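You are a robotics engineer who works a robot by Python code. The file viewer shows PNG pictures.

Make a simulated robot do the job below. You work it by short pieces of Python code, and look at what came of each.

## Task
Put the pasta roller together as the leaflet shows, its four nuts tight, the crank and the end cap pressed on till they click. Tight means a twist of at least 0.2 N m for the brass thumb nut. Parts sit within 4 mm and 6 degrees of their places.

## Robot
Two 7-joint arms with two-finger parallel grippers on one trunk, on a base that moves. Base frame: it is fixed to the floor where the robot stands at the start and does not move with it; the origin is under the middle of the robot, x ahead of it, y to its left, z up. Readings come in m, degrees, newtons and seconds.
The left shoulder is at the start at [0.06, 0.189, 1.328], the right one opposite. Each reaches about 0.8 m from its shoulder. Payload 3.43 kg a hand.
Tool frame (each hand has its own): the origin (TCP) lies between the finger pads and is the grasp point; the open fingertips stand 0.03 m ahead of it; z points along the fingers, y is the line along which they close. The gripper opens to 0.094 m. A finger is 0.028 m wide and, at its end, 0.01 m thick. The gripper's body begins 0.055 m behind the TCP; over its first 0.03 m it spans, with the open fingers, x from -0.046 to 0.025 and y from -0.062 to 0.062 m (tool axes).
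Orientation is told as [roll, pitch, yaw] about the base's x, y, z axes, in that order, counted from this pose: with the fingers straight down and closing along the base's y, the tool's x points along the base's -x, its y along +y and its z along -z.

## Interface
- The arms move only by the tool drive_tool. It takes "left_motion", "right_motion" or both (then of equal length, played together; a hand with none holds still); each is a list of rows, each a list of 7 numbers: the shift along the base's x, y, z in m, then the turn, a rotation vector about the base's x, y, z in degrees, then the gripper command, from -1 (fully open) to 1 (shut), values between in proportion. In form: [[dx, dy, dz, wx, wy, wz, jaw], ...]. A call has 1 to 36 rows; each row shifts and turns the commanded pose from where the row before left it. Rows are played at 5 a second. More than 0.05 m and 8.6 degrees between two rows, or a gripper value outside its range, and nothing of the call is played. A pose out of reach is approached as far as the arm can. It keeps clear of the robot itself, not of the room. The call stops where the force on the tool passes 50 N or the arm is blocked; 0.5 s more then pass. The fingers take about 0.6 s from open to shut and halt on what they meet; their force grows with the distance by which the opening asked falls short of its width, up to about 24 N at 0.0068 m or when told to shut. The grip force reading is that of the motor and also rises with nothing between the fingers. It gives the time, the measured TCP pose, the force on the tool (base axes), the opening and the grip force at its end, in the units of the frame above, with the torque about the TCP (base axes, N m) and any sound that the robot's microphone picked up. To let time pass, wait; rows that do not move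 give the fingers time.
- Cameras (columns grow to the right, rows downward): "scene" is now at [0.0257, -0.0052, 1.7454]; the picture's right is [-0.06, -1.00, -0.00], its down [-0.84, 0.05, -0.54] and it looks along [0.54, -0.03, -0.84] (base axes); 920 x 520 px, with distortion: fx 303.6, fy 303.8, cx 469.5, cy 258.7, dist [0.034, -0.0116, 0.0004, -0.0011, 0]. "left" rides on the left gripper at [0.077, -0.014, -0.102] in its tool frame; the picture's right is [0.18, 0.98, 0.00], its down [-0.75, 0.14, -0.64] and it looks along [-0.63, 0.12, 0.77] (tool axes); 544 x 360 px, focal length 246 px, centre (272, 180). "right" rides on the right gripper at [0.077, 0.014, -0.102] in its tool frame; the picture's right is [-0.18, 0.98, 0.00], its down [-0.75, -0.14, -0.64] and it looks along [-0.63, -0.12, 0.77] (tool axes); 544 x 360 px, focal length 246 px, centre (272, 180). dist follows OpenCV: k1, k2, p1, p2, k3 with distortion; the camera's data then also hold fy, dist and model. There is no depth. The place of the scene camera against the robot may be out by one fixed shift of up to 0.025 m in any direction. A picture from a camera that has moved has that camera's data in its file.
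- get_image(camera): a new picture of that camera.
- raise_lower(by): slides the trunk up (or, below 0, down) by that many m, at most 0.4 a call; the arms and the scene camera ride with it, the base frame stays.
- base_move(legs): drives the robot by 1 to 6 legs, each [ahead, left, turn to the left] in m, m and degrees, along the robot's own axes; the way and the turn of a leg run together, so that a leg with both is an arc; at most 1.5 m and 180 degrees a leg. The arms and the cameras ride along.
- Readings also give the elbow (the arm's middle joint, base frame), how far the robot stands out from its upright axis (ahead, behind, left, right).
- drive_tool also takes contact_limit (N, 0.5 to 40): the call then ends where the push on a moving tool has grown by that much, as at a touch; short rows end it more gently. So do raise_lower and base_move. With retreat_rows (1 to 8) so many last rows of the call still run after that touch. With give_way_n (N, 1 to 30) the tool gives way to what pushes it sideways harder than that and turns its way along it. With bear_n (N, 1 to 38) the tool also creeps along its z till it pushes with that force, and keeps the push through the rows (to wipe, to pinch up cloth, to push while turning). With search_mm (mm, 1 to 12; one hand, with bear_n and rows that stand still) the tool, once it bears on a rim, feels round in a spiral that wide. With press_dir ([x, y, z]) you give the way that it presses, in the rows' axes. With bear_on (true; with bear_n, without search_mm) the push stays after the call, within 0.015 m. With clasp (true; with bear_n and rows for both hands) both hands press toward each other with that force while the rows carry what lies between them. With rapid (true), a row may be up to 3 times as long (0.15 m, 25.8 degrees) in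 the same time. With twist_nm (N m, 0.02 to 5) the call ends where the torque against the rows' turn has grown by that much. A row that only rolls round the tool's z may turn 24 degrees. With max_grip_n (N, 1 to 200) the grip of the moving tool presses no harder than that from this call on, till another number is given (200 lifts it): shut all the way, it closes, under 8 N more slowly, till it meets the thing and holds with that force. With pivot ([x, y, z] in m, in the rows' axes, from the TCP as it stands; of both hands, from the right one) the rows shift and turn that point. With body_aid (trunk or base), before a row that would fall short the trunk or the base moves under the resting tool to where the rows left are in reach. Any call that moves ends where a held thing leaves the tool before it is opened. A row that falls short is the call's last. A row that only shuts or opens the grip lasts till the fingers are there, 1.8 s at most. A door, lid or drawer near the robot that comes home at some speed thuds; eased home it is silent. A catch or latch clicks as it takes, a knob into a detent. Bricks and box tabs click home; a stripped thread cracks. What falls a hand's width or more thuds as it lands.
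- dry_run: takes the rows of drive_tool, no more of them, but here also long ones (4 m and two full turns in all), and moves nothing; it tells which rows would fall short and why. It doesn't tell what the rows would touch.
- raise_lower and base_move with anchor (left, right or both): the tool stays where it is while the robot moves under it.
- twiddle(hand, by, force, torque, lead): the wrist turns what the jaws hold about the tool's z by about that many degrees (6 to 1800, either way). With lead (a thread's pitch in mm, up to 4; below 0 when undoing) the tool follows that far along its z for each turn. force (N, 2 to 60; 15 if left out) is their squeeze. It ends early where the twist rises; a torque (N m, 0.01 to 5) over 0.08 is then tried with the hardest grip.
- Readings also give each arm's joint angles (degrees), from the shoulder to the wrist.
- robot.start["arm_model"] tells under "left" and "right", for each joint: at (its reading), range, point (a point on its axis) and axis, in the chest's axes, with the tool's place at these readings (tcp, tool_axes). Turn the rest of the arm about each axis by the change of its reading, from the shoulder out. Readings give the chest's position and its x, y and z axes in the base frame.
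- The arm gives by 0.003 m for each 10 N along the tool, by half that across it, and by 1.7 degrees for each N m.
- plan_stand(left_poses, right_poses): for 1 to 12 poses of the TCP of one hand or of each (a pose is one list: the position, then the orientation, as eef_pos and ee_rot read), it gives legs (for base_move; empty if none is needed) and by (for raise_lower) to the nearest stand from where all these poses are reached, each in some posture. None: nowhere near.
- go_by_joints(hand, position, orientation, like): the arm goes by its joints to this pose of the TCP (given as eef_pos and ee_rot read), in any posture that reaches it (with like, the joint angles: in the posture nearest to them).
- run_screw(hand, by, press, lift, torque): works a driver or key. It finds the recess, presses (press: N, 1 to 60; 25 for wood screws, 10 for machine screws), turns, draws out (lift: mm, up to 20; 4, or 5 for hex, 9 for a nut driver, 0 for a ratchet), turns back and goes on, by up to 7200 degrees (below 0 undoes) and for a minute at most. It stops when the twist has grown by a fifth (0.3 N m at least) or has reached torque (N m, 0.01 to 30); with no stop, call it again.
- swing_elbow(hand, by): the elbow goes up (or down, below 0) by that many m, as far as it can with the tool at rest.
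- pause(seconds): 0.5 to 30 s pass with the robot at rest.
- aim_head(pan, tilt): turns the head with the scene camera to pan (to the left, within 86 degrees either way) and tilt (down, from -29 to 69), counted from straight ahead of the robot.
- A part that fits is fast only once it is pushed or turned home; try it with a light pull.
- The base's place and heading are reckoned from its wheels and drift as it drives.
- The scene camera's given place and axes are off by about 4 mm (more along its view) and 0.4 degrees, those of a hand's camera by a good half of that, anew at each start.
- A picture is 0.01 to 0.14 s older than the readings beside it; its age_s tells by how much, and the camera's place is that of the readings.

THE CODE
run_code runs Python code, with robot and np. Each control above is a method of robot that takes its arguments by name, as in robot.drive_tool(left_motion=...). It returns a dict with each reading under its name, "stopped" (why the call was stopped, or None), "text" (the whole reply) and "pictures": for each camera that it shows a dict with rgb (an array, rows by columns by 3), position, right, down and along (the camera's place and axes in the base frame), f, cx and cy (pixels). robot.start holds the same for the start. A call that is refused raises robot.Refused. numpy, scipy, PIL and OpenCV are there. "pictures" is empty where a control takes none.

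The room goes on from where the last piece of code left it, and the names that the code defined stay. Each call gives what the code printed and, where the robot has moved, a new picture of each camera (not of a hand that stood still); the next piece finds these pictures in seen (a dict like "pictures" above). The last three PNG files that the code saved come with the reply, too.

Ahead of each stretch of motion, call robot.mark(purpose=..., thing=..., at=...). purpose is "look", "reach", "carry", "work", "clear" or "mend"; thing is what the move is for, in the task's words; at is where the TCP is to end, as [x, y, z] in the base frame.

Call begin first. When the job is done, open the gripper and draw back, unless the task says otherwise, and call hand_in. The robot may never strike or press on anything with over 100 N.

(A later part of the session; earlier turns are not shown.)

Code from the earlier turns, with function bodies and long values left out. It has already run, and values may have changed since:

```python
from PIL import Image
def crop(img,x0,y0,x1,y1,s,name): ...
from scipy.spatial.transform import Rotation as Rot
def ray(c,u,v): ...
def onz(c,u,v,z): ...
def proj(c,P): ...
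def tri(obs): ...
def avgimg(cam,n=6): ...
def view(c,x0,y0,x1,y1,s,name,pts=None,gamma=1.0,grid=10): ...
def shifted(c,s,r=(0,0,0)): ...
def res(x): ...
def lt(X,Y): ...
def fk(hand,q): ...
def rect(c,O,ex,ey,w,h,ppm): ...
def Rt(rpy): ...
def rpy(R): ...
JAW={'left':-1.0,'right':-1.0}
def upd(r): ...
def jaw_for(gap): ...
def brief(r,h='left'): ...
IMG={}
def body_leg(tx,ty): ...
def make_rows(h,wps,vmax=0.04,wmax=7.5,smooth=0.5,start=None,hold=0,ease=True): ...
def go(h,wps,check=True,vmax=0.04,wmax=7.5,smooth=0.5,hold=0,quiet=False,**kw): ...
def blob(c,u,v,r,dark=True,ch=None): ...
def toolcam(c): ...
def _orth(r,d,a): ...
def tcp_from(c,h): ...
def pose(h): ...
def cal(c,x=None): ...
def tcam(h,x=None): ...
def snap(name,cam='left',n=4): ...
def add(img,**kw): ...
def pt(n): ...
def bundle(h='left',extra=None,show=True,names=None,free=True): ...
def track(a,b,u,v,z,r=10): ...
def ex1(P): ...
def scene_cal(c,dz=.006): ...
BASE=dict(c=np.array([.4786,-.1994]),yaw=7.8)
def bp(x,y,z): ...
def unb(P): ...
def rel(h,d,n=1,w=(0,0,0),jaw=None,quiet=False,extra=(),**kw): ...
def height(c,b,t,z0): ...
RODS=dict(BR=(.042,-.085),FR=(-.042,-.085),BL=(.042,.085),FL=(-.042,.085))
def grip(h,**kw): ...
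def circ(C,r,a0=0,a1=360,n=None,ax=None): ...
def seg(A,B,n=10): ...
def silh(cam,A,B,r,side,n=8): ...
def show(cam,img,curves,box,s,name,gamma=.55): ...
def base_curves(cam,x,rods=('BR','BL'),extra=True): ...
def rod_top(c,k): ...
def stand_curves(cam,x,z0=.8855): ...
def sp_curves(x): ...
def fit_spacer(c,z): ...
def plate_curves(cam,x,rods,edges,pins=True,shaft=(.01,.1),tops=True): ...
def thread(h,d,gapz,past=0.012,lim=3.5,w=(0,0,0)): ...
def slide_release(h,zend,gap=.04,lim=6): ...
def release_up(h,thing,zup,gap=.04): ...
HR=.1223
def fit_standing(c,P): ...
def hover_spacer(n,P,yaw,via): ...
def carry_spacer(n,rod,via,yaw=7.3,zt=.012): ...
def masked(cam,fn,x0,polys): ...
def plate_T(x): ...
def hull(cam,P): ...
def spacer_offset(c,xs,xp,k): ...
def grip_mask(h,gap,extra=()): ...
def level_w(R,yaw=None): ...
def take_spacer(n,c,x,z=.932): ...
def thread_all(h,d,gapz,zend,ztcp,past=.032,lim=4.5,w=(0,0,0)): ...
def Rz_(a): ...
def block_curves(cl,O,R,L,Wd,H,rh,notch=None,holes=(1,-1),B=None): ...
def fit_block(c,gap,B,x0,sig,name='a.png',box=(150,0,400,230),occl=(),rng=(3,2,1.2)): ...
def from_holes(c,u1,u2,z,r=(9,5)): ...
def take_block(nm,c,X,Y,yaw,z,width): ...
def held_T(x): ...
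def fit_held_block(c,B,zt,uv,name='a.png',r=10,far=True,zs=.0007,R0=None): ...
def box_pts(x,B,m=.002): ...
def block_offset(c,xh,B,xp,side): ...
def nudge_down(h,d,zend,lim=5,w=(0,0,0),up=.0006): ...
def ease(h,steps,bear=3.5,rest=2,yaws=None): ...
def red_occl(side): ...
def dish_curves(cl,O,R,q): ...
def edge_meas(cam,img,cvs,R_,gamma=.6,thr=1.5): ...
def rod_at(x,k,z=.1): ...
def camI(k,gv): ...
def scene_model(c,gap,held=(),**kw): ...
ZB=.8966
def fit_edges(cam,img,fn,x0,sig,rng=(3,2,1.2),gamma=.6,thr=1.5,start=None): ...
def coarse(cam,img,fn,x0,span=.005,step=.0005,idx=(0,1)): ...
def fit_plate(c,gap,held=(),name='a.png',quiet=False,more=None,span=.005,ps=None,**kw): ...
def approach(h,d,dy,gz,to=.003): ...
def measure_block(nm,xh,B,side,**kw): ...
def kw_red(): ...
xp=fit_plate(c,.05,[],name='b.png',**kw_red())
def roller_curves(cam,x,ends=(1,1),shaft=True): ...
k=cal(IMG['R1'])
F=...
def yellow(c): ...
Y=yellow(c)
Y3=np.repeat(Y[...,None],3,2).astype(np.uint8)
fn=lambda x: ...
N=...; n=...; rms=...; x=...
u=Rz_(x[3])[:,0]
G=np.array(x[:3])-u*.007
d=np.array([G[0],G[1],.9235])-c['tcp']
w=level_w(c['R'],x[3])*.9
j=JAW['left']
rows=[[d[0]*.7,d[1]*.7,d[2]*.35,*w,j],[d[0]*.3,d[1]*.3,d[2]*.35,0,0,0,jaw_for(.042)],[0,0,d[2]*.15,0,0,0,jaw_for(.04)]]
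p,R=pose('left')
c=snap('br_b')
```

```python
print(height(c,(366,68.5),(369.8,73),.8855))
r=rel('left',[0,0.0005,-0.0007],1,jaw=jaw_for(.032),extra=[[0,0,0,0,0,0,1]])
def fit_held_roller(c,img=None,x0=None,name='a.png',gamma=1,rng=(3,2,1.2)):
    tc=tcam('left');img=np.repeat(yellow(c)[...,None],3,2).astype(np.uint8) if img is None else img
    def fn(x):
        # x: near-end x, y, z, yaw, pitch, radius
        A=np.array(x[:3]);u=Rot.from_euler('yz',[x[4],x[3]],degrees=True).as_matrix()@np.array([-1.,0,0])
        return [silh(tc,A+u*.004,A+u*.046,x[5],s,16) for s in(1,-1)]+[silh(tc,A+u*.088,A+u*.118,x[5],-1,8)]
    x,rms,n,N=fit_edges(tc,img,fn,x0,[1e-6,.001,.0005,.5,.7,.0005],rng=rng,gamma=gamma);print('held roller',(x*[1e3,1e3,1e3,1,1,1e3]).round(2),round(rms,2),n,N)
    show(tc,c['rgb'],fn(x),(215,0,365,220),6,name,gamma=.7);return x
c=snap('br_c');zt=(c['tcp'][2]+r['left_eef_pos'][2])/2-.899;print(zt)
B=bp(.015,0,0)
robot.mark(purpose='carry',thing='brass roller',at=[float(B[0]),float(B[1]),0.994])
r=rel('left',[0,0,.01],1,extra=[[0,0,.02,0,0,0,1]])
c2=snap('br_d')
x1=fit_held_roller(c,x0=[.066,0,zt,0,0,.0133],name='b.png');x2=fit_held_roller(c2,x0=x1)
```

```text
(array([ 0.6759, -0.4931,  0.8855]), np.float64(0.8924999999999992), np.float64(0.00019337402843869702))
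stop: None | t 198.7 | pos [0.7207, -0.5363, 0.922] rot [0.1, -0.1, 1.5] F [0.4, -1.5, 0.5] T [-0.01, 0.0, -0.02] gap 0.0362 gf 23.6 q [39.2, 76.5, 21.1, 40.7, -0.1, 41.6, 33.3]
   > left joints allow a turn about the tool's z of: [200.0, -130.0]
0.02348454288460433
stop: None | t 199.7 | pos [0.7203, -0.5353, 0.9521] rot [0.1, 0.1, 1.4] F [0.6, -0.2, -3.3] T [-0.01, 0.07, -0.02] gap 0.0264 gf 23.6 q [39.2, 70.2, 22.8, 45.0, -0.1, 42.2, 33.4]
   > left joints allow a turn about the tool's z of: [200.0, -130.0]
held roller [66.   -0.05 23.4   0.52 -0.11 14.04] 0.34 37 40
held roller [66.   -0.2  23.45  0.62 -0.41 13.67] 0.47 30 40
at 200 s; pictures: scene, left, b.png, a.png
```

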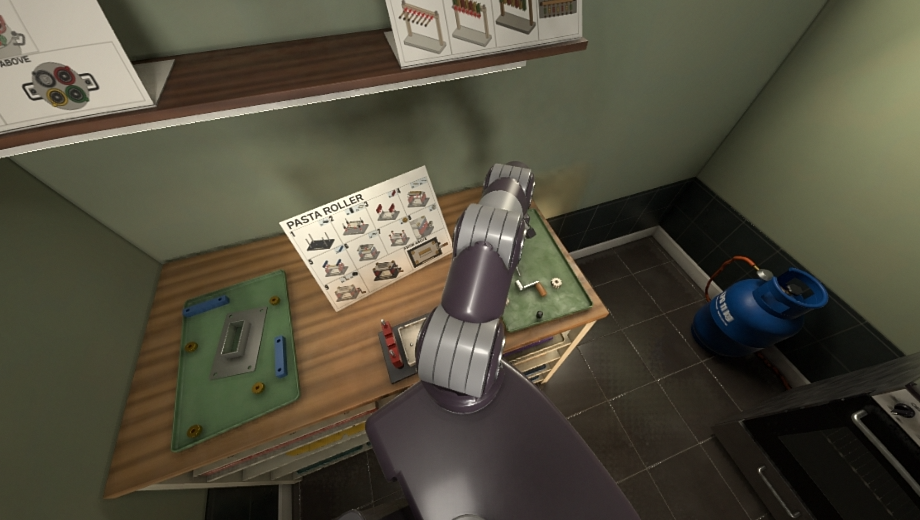

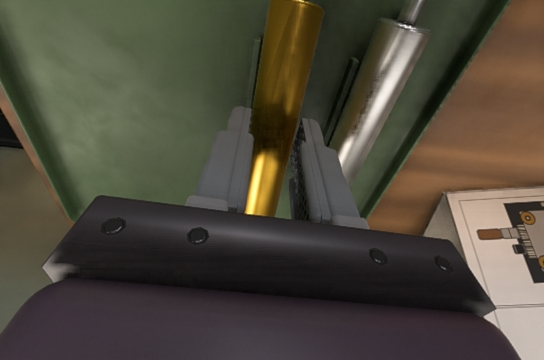

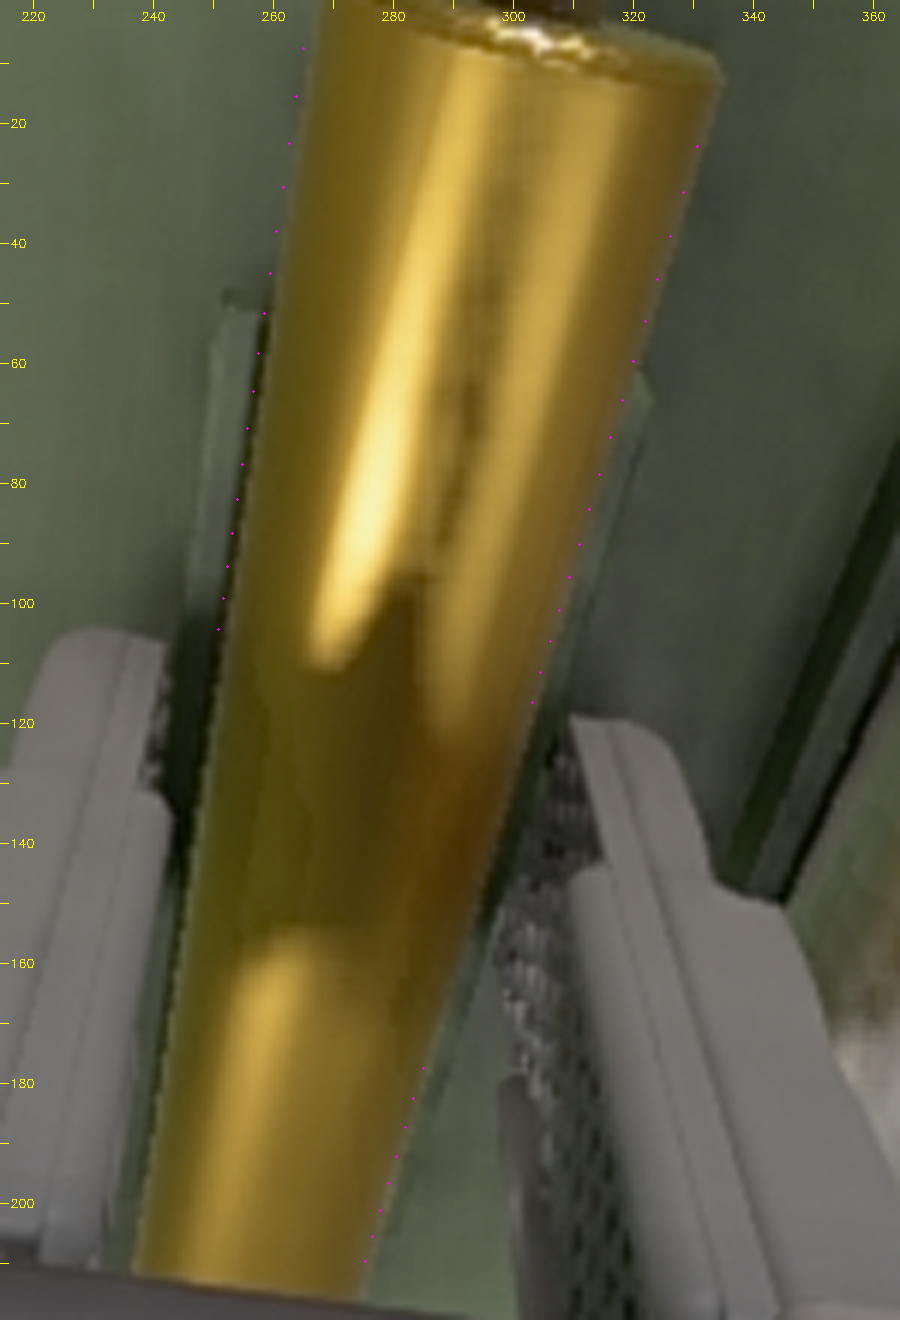

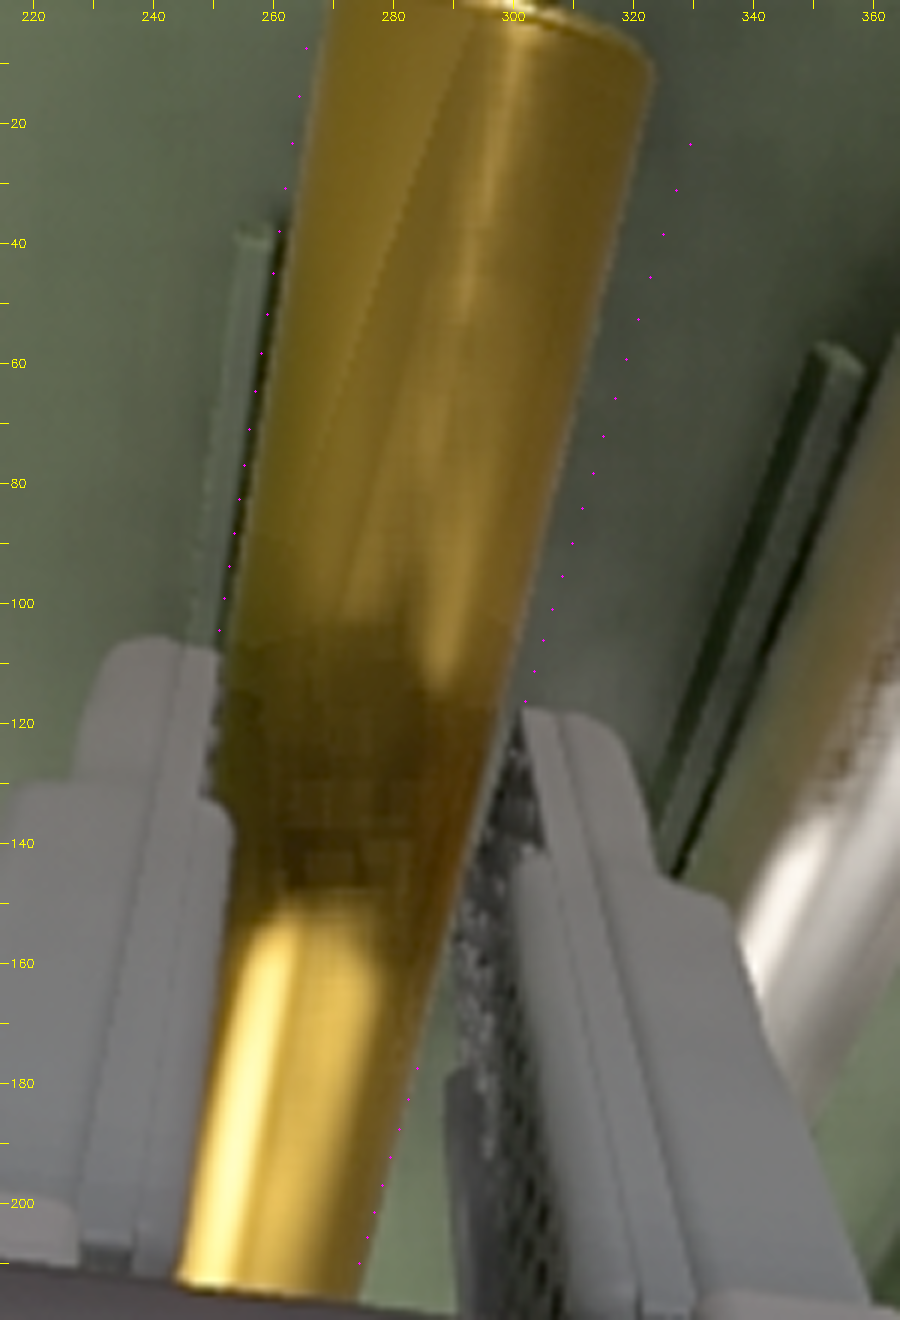

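```python
robot.mark(purpose='mend',thing='brass roller',at=[0.7205,-0.5345,0.9245])
r=rel('left',[0,0.0005,-0.027],7,contact_limit=9)
c=snap('br_e');print(c['tcp'],rpy(c['R']));view(c,200,0,440,220,6,'a.png',gamma=.7)
```

```text
stop: stopped in row 7 (left hand): the force on the tool changed by as much as was asked; the commanded pose now lies on the row's line, as far along as the tool got | t 201.6 | pos [0.7203, -0.5357, 0.9413] rot [0.1, 0.0, 1.5] F [-1.6, 2.5, 13.3] T [0.06, 0.16, 0.01] gap 0.0 gf 17.1 q [39.4, 73.2, 21.7, 42.8, -0.2, 42.3, 33.2]
   > left joints allow a turn about the tool's z of: [200.0, -140.0]
   > stopped in row 7 (left hand): the force on the tool changed by as much as was asked; the commanded pose now lies on the row's line, as far along as the tool got
[ 0.7205 -0.5336  0.9425] [ 0.1778 -0.2531  1.5598]
at 202 s; pictures: scene, left, a.png
```

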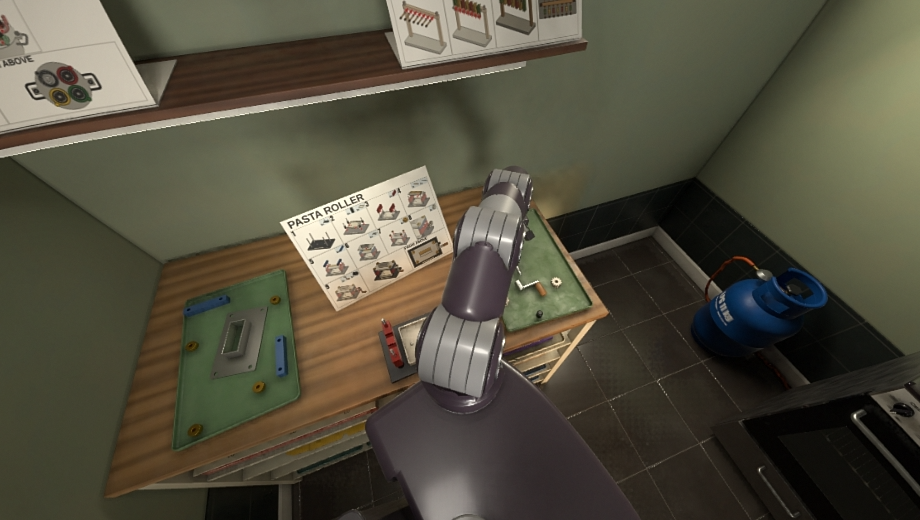

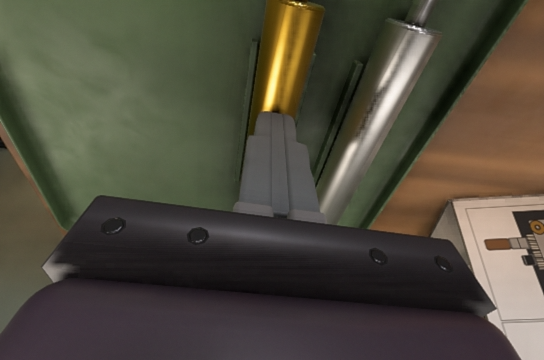

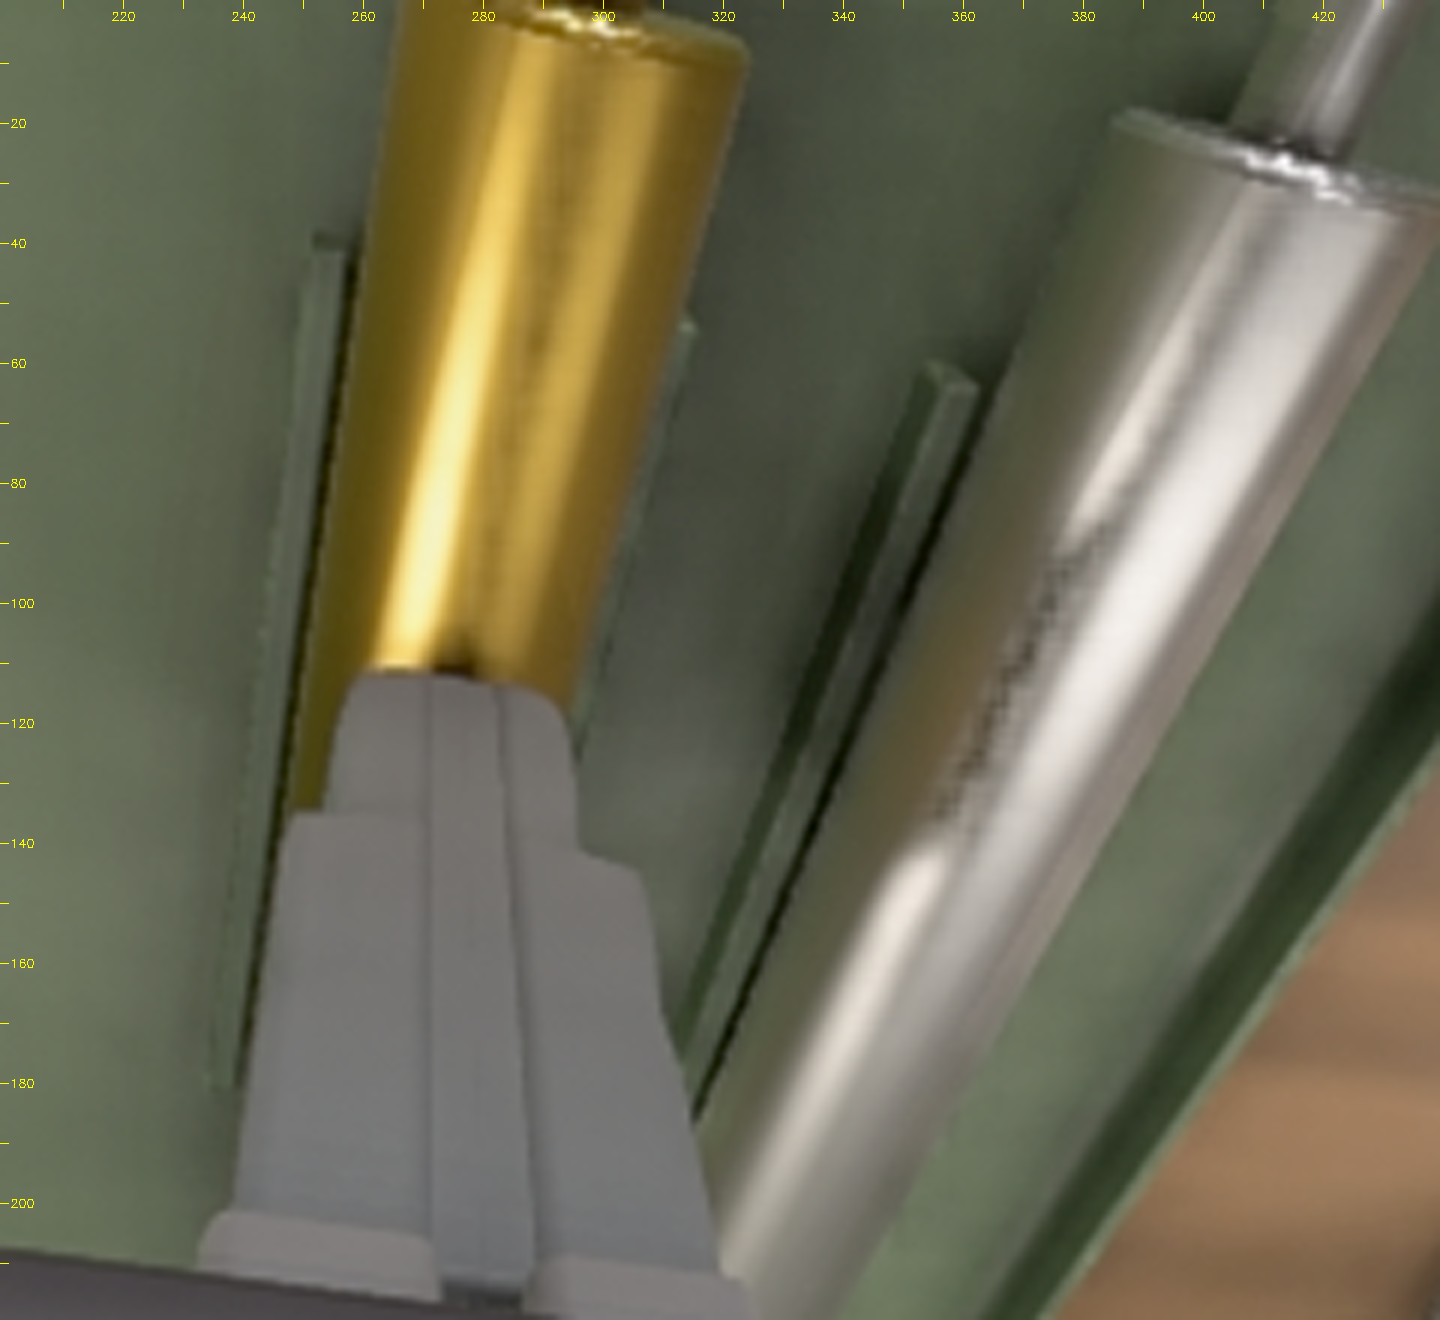

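```python
Y3=np.repeat(yellow(c)[...,None],3,2).astype(np.uint8)
fn=lambda x:[silh(c,np.array([.662,x[0],.899]),np.array([.705,x[1],.899]),x[2],s,16) for s in(1,-1)]
x,rms,n,N=fit_edges(c,Y3,fn,[-.535,-.534,.0133],[.002,.002,.0005],rng=(4,2,1.2),gamma=1);print(x,rms,onz(c,324,8,.899))
dy=x[1]+(x[1]-x[0])*15/43-c['tcp'][1];print(dy)
r=rel('left',[0,dy,0.003],1,jaw=jaw_for(.033),extra=[[0,0,0,0,0,0,jaw_for(.033)],[0,0,-.009,0,0,0,jaw_for(.033)],[0,0,-.006,0,0,0,jaw_for(.033)]])
r=rel('left',[0,0,-.012],6,contact_limit=4)
c=snap('br_f');print(c['tcp'],rpy(c['R']));view(c,200,0,440,220,6,'a.png',gamma=.7)
```

```text
[-0.536  -0.535   0.0142] 0.34895895840820257 [ 0.6551 -0.5217  0.899 ]
-0.001112196210656724
stop: None | t 202.8 | pos [0.7206, -0.5362, 0.9224] rot [0.1, 0.0, 1.5] F [0.9, -0.5, 4.3] T [-0.01, 0.07, -0.02] gap 0.0331 gf 0.1 q [39.2, 77.1, 20.4, 40.3, -0.1, 42.1, 33.3]
   > left joints allow a turn about the tool's z of: [200.0, -140.0]
stop: stopped in row 2 (left hand): the force on the tool changed by as much as was asked; the commanded pose now lies on the row's line, as far along as the tool got | t 203.8 | pos [0.7207, -0.5362, 0.9225] rot [0.2, 0.0, 1.5] F [1.0, 0.2, 0.0] T [0.0, -0.02, -0.02] gap 0.033 gf 0.0 q [39.2, 76.7, 20.7, 40.7, -0.2, 41.9, 33.4]
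   > left joints allow a turn about the tool's z of: [200.0, -130.0]
   > stopped in row 2 (left hand): the force on the tool changed by as much as was asked; the commanded pose now lies on the row's line, as far along as the tool got
[ 0.7216 -0.5356  0.9235] [ 0.2381 -0.1008  1.5582]
at 204 s; pictures: scene, left, a.png
```

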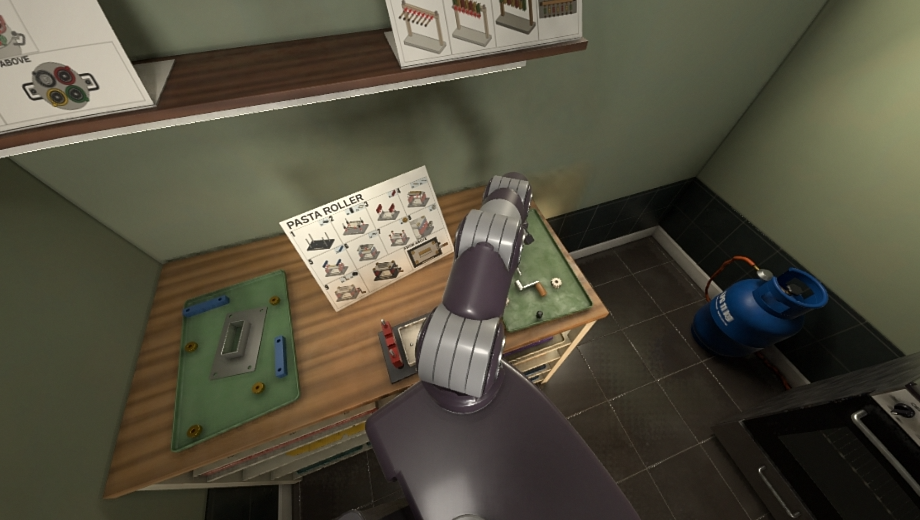

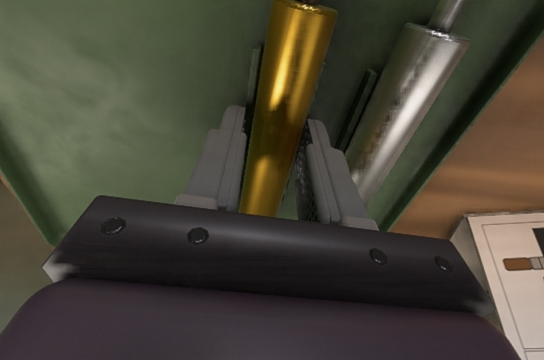

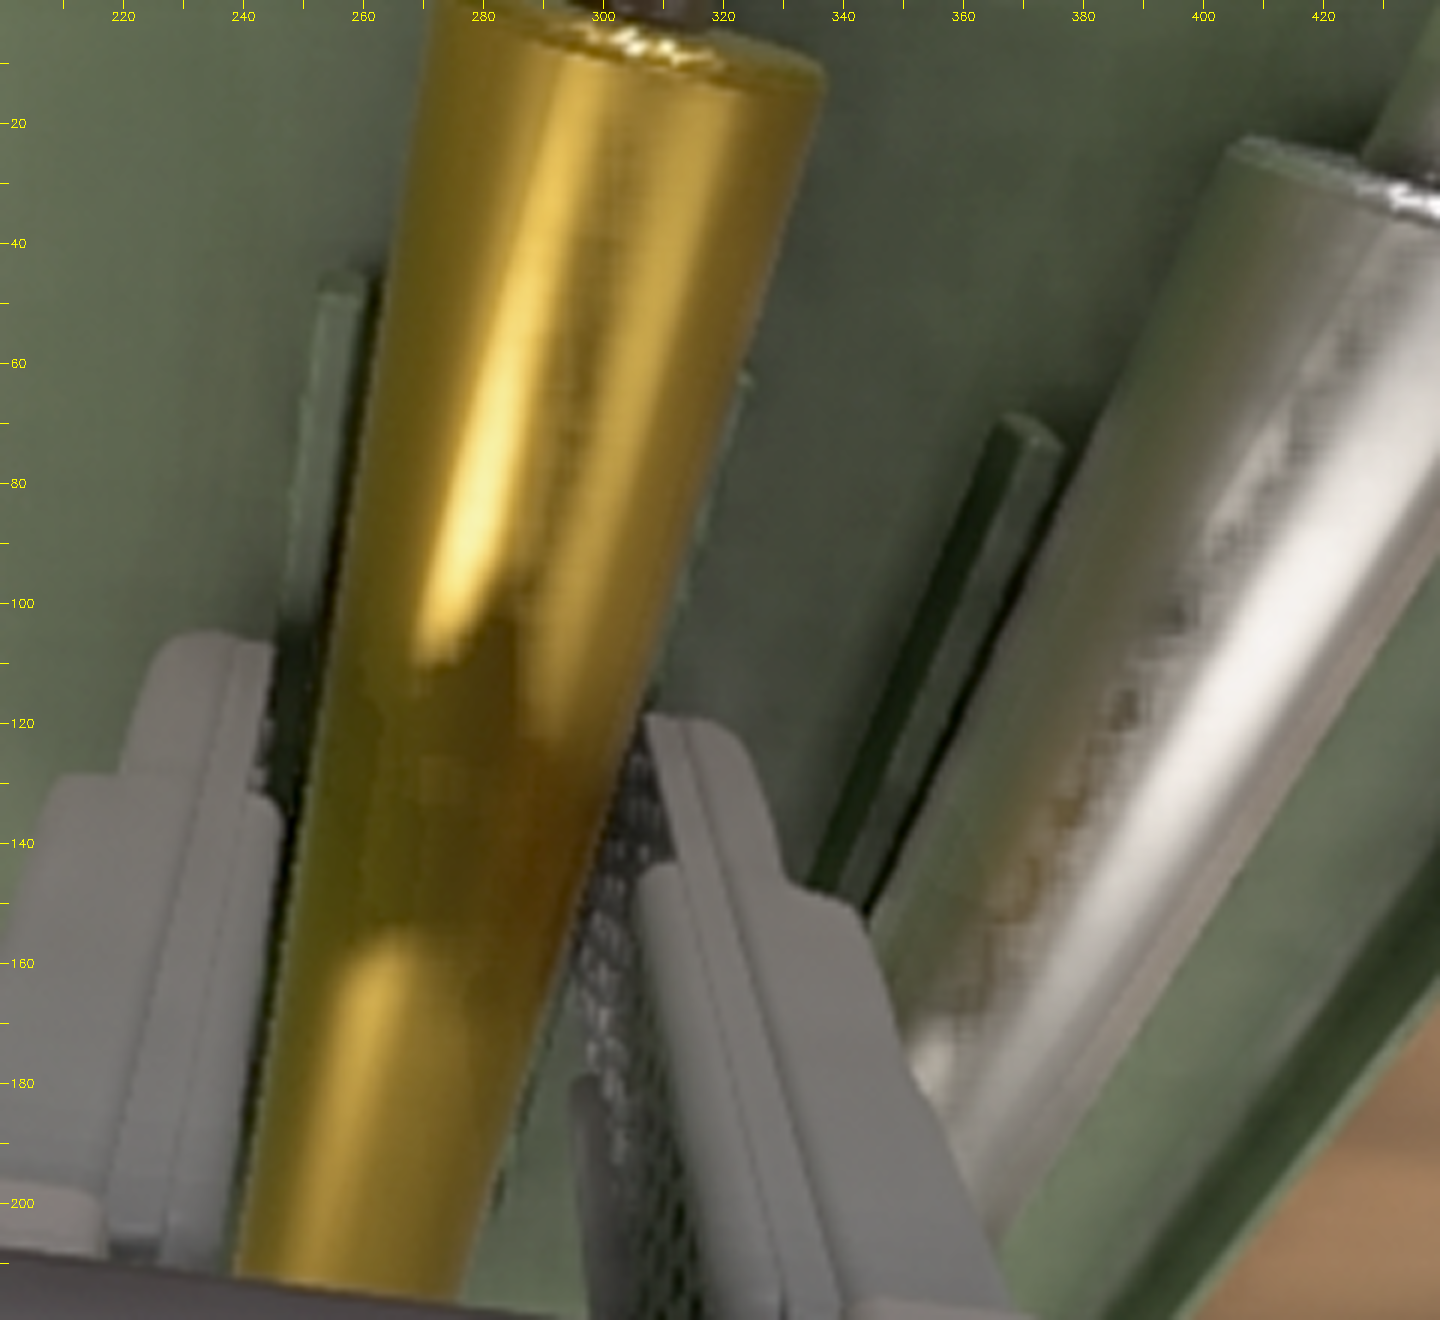

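```python
import inspect
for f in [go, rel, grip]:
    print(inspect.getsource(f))
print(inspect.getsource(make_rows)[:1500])
c=snap('t0'); Image.fromarray(c['rgb']).resize((1088,720),Image.BICUBIC).save('a.png')
s=snap('s0','scene'); Image.fromarray(s['rgb']).save('b.png')
```

```text
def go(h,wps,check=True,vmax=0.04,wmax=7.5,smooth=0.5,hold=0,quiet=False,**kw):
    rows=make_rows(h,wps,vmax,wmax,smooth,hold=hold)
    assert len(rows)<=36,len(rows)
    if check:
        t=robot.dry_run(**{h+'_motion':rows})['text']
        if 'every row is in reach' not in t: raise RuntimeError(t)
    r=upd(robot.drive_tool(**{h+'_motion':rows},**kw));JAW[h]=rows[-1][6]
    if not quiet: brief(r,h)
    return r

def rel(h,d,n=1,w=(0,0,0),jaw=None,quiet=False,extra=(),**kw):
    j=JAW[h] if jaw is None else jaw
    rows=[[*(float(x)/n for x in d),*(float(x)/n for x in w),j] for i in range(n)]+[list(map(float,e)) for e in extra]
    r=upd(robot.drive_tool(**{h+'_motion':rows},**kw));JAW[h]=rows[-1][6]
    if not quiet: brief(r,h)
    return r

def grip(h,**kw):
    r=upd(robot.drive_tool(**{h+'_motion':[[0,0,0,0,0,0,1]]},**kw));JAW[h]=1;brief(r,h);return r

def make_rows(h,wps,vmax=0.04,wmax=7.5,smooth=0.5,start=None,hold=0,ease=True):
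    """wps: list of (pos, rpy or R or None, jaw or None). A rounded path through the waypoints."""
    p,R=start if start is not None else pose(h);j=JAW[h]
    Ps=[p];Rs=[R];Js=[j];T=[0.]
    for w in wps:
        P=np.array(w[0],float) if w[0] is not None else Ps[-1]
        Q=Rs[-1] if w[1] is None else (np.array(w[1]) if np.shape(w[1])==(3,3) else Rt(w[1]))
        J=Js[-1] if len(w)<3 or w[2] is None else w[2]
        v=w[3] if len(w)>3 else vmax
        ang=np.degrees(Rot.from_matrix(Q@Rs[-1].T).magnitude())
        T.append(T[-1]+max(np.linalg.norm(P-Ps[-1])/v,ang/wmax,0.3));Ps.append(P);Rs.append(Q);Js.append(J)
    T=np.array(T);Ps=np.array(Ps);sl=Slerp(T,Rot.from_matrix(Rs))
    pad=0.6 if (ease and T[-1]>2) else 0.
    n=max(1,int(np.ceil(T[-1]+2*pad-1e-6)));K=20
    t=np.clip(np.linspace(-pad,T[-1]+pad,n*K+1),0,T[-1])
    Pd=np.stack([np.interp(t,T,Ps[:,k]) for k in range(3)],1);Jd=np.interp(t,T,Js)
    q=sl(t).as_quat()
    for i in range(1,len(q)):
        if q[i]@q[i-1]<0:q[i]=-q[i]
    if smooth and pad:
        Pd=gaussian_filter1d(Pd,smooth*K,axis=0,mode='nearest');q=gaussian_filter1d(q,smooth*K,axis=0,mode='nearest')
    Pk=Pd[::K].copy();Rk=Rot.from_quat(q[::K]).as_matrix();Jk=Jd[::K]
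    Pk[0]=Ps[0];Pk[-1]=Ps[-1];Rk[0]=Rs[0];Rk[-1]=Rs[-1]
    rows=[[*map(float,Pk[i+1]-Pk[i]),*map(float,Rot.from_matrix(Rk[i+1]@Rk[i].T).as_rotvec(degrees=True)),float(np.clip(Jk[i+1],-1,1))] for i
at 204 s; pictures: a.png, b.png
```

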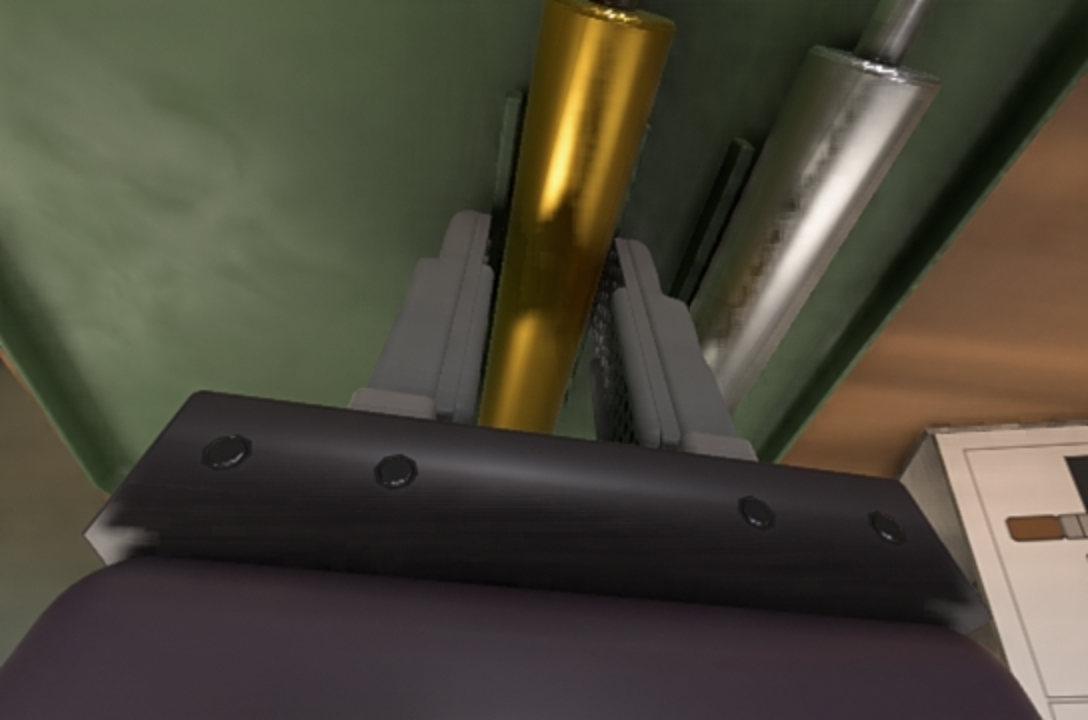

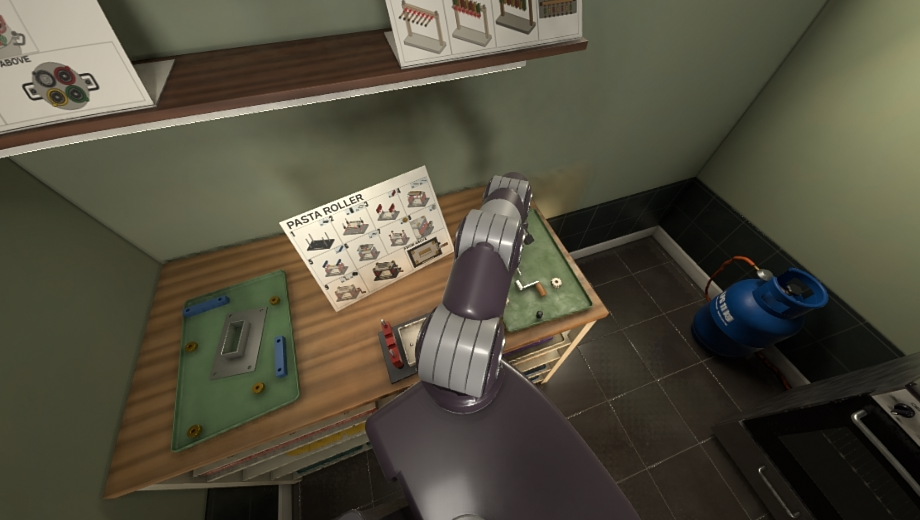

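```python
robot.mark(purpose='mend',thing='brass roller',at=[0.721,-0.5357,0.9232])
r=rel('left',(0,0.0005,0.0006),1,extra=[[0,0,0,0,0,0,1]])
c=snap('t1'); Image.fromarray(c['rgb']).resize((1088,720),Image.BICUBIC).save('a.png');print(c['tcp'])
```

```text
stop: None | t 204.6 | pos [0.7203, -0.5358, 0.9225] rot [0.1, 0.1, 1.5] F [-0.1, -0.7, 0.2] T [-0.03, -0.17, -0.06] gap 0.0275 gf 23.7 q [39.3, 76.5, 20.8, 40.9, -0.1, 41.8, 33.3]
   > left joints allow a turn about the tool's z of: [200.0, -140.0]
[ 0.7211 -0.5351  0.9235]
at 205 s; pictures: scene, left, a.png
```

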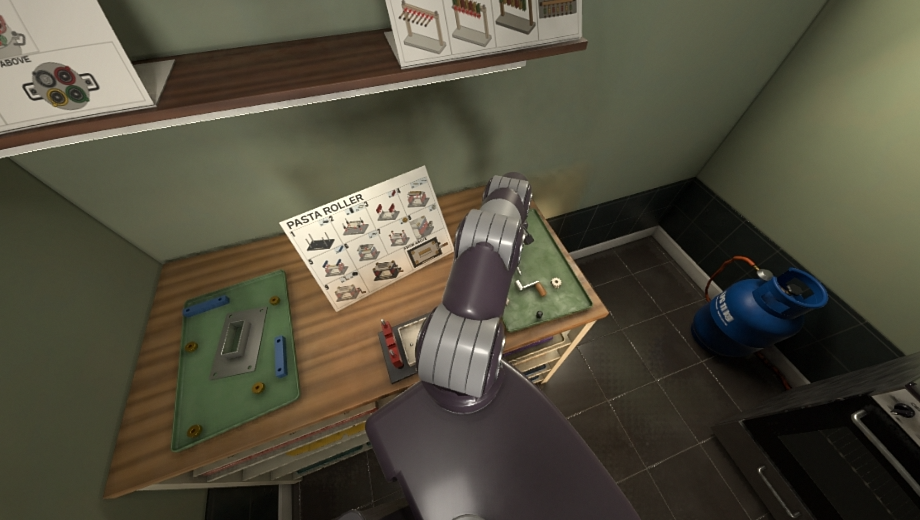

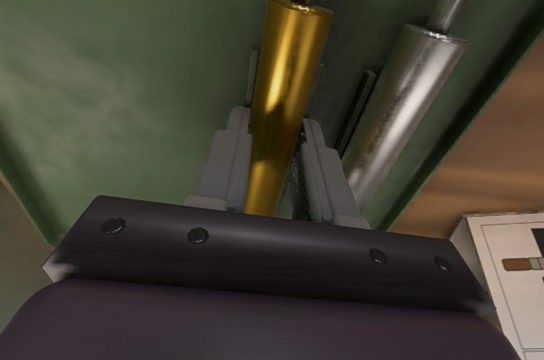

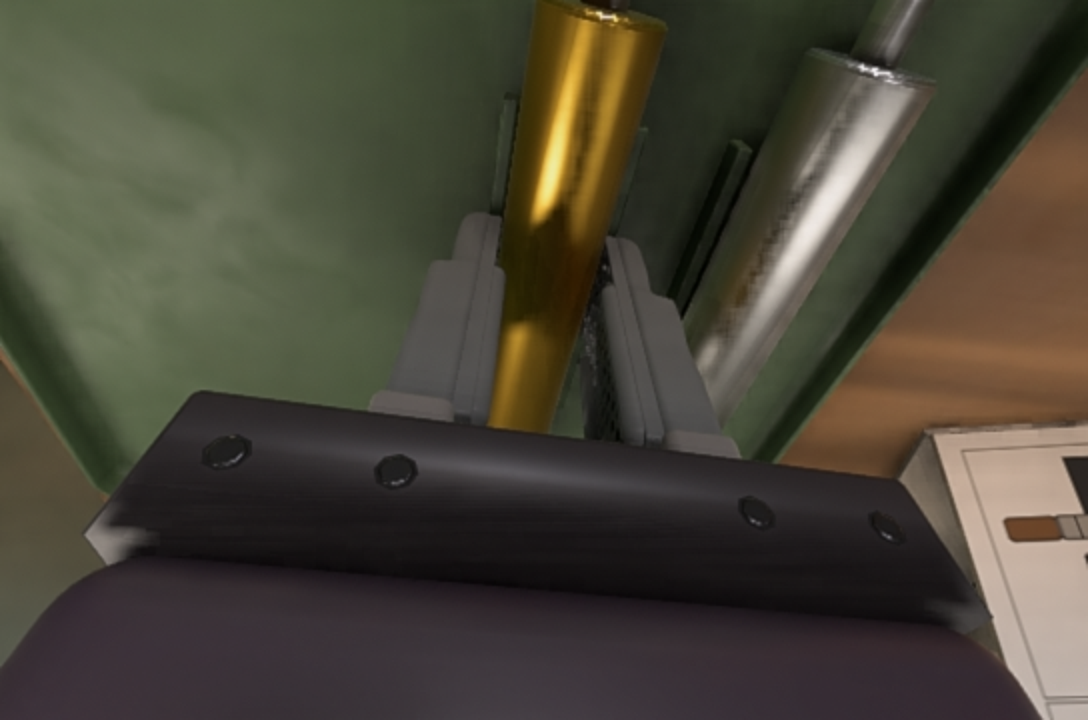

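```python
robot.mark(purpose='carry',thing='brass roller',at=[0.721,-0.5355,0.95])
r=upd(robot.drive_tool(left_motion=[[0,0,.004,0,0,0,1],[0,0,.008,0,0,0,1],[0,0,.008,0,0,0,1],[0,0,.005,0,0,0,1]]));brief(r)
c=snap('t2'); Image.fromarray(c['rgb']).resize((1088,720),Image.BICUBIC).save('a.png');print(c['tcp'])
```

```text
stop: None | t 206.4 | pos [0.7186, -0.5351, 0.9488] rot [0.2, 0.1, 1.5] F [0.7, 0.3, -3.9] T [-0.01, 0.05, 0.02] gap 0.0275 gf 24.0 q [39.1, 70.6, 22.8, 45.0, -0.2, 41.7, 33.5]
   > left joints allow a turn about the tool's z of: [200.0, -130.0]
[ 0.7195 -0.5344  0.9491]
at 206 s; pictures: scene, left, a.png
```

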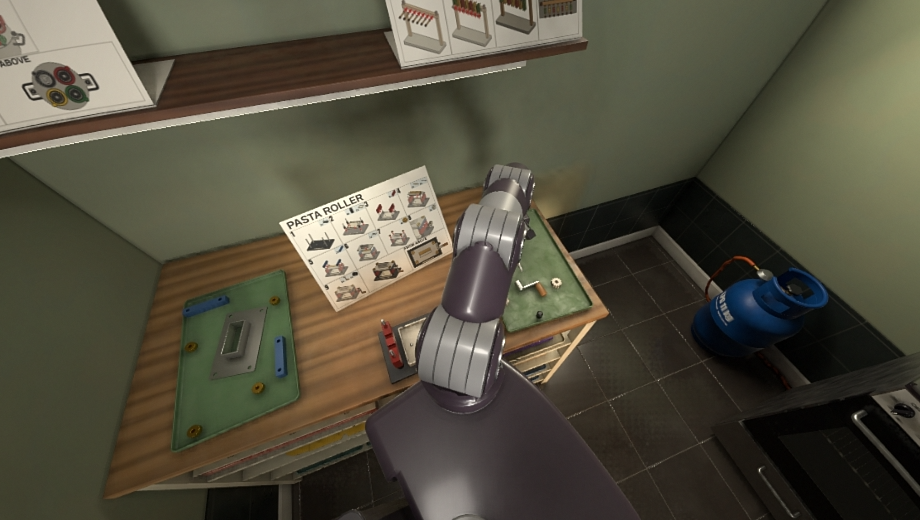

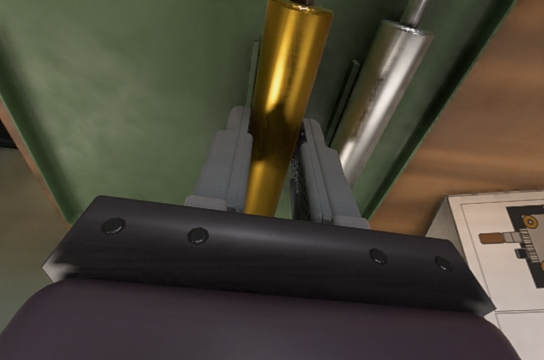

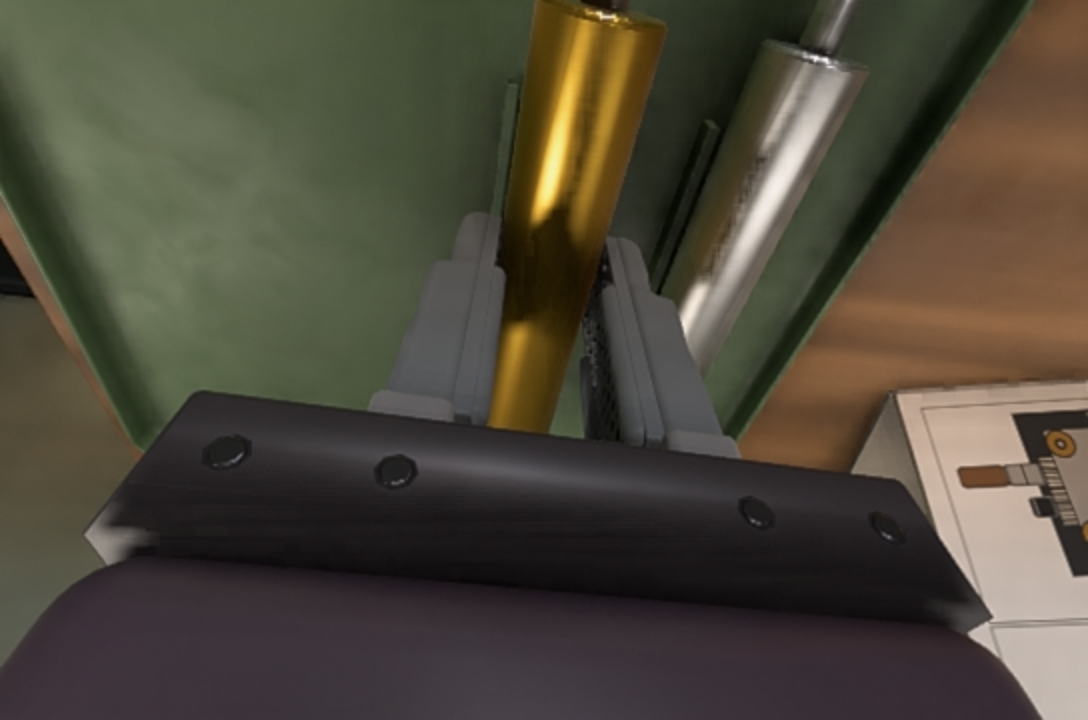

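```python
print(BASE)
xh=fit_held_roller(c,x0=[0.066,0,0.0238,0,0,0.0135],name='c.png')
tgt=bp(0.015,-0.006,0.); yaw=BASE['yaw']+90
H=np.array([tgt[0],tgt[1],1.03]);print(H,yaw)
robot.mark(purpose='carry',thing='brass roller',at=[float(H[0]),float(H[1]),0.994])
r=go('left',[((0.69,-0.50,1.03),(0,0,12),None,0.03),((0.61,-0.39,1.078),(0,0,50),None,0.035),((H[0]+0.005,H[1]-0.01,1.078),(0,0,yaw),None,0.035),(H,(0,0,yaw),None,0.02)],wmax=6.5)
c=snap('br_h'); Image.fromarray(c['rgb']).resize((1088,720),Image.BICUBIC).save('a.png');print(c['tcp'],rpy(c['R']))
```

```text
{'c': array([ 0.4792, -0.2012]), 'yaw': np.float64(7.060837944666297)}
held roller [66.    0.14 23.81  0.12  0.7  13.37] 0.15 40 40
[ 0.4949 -0.2054  1.03  ] 97.0608379446663
stop: None | t 211.6 | pos [0.4954, -0.2072, 1.0306] rot [0.0, 0.1, 97.1] F [0.4, 0.5, -4.4] T [-0.02, 0.04, 0.03] gap 0.0275 gf 24.4 q [86.1, 6.0, 62.7, 109.4, 3.8, 1.9, 78.0]
   > left joints allow a turn about the tool's z of: [360.0, -250.0]
[ 0.4959 -0.2064  1.032 ] [ 0.0117 -0.1505 96.9012]
at 212 s; pictures: scene, left, c.png, a.png
```

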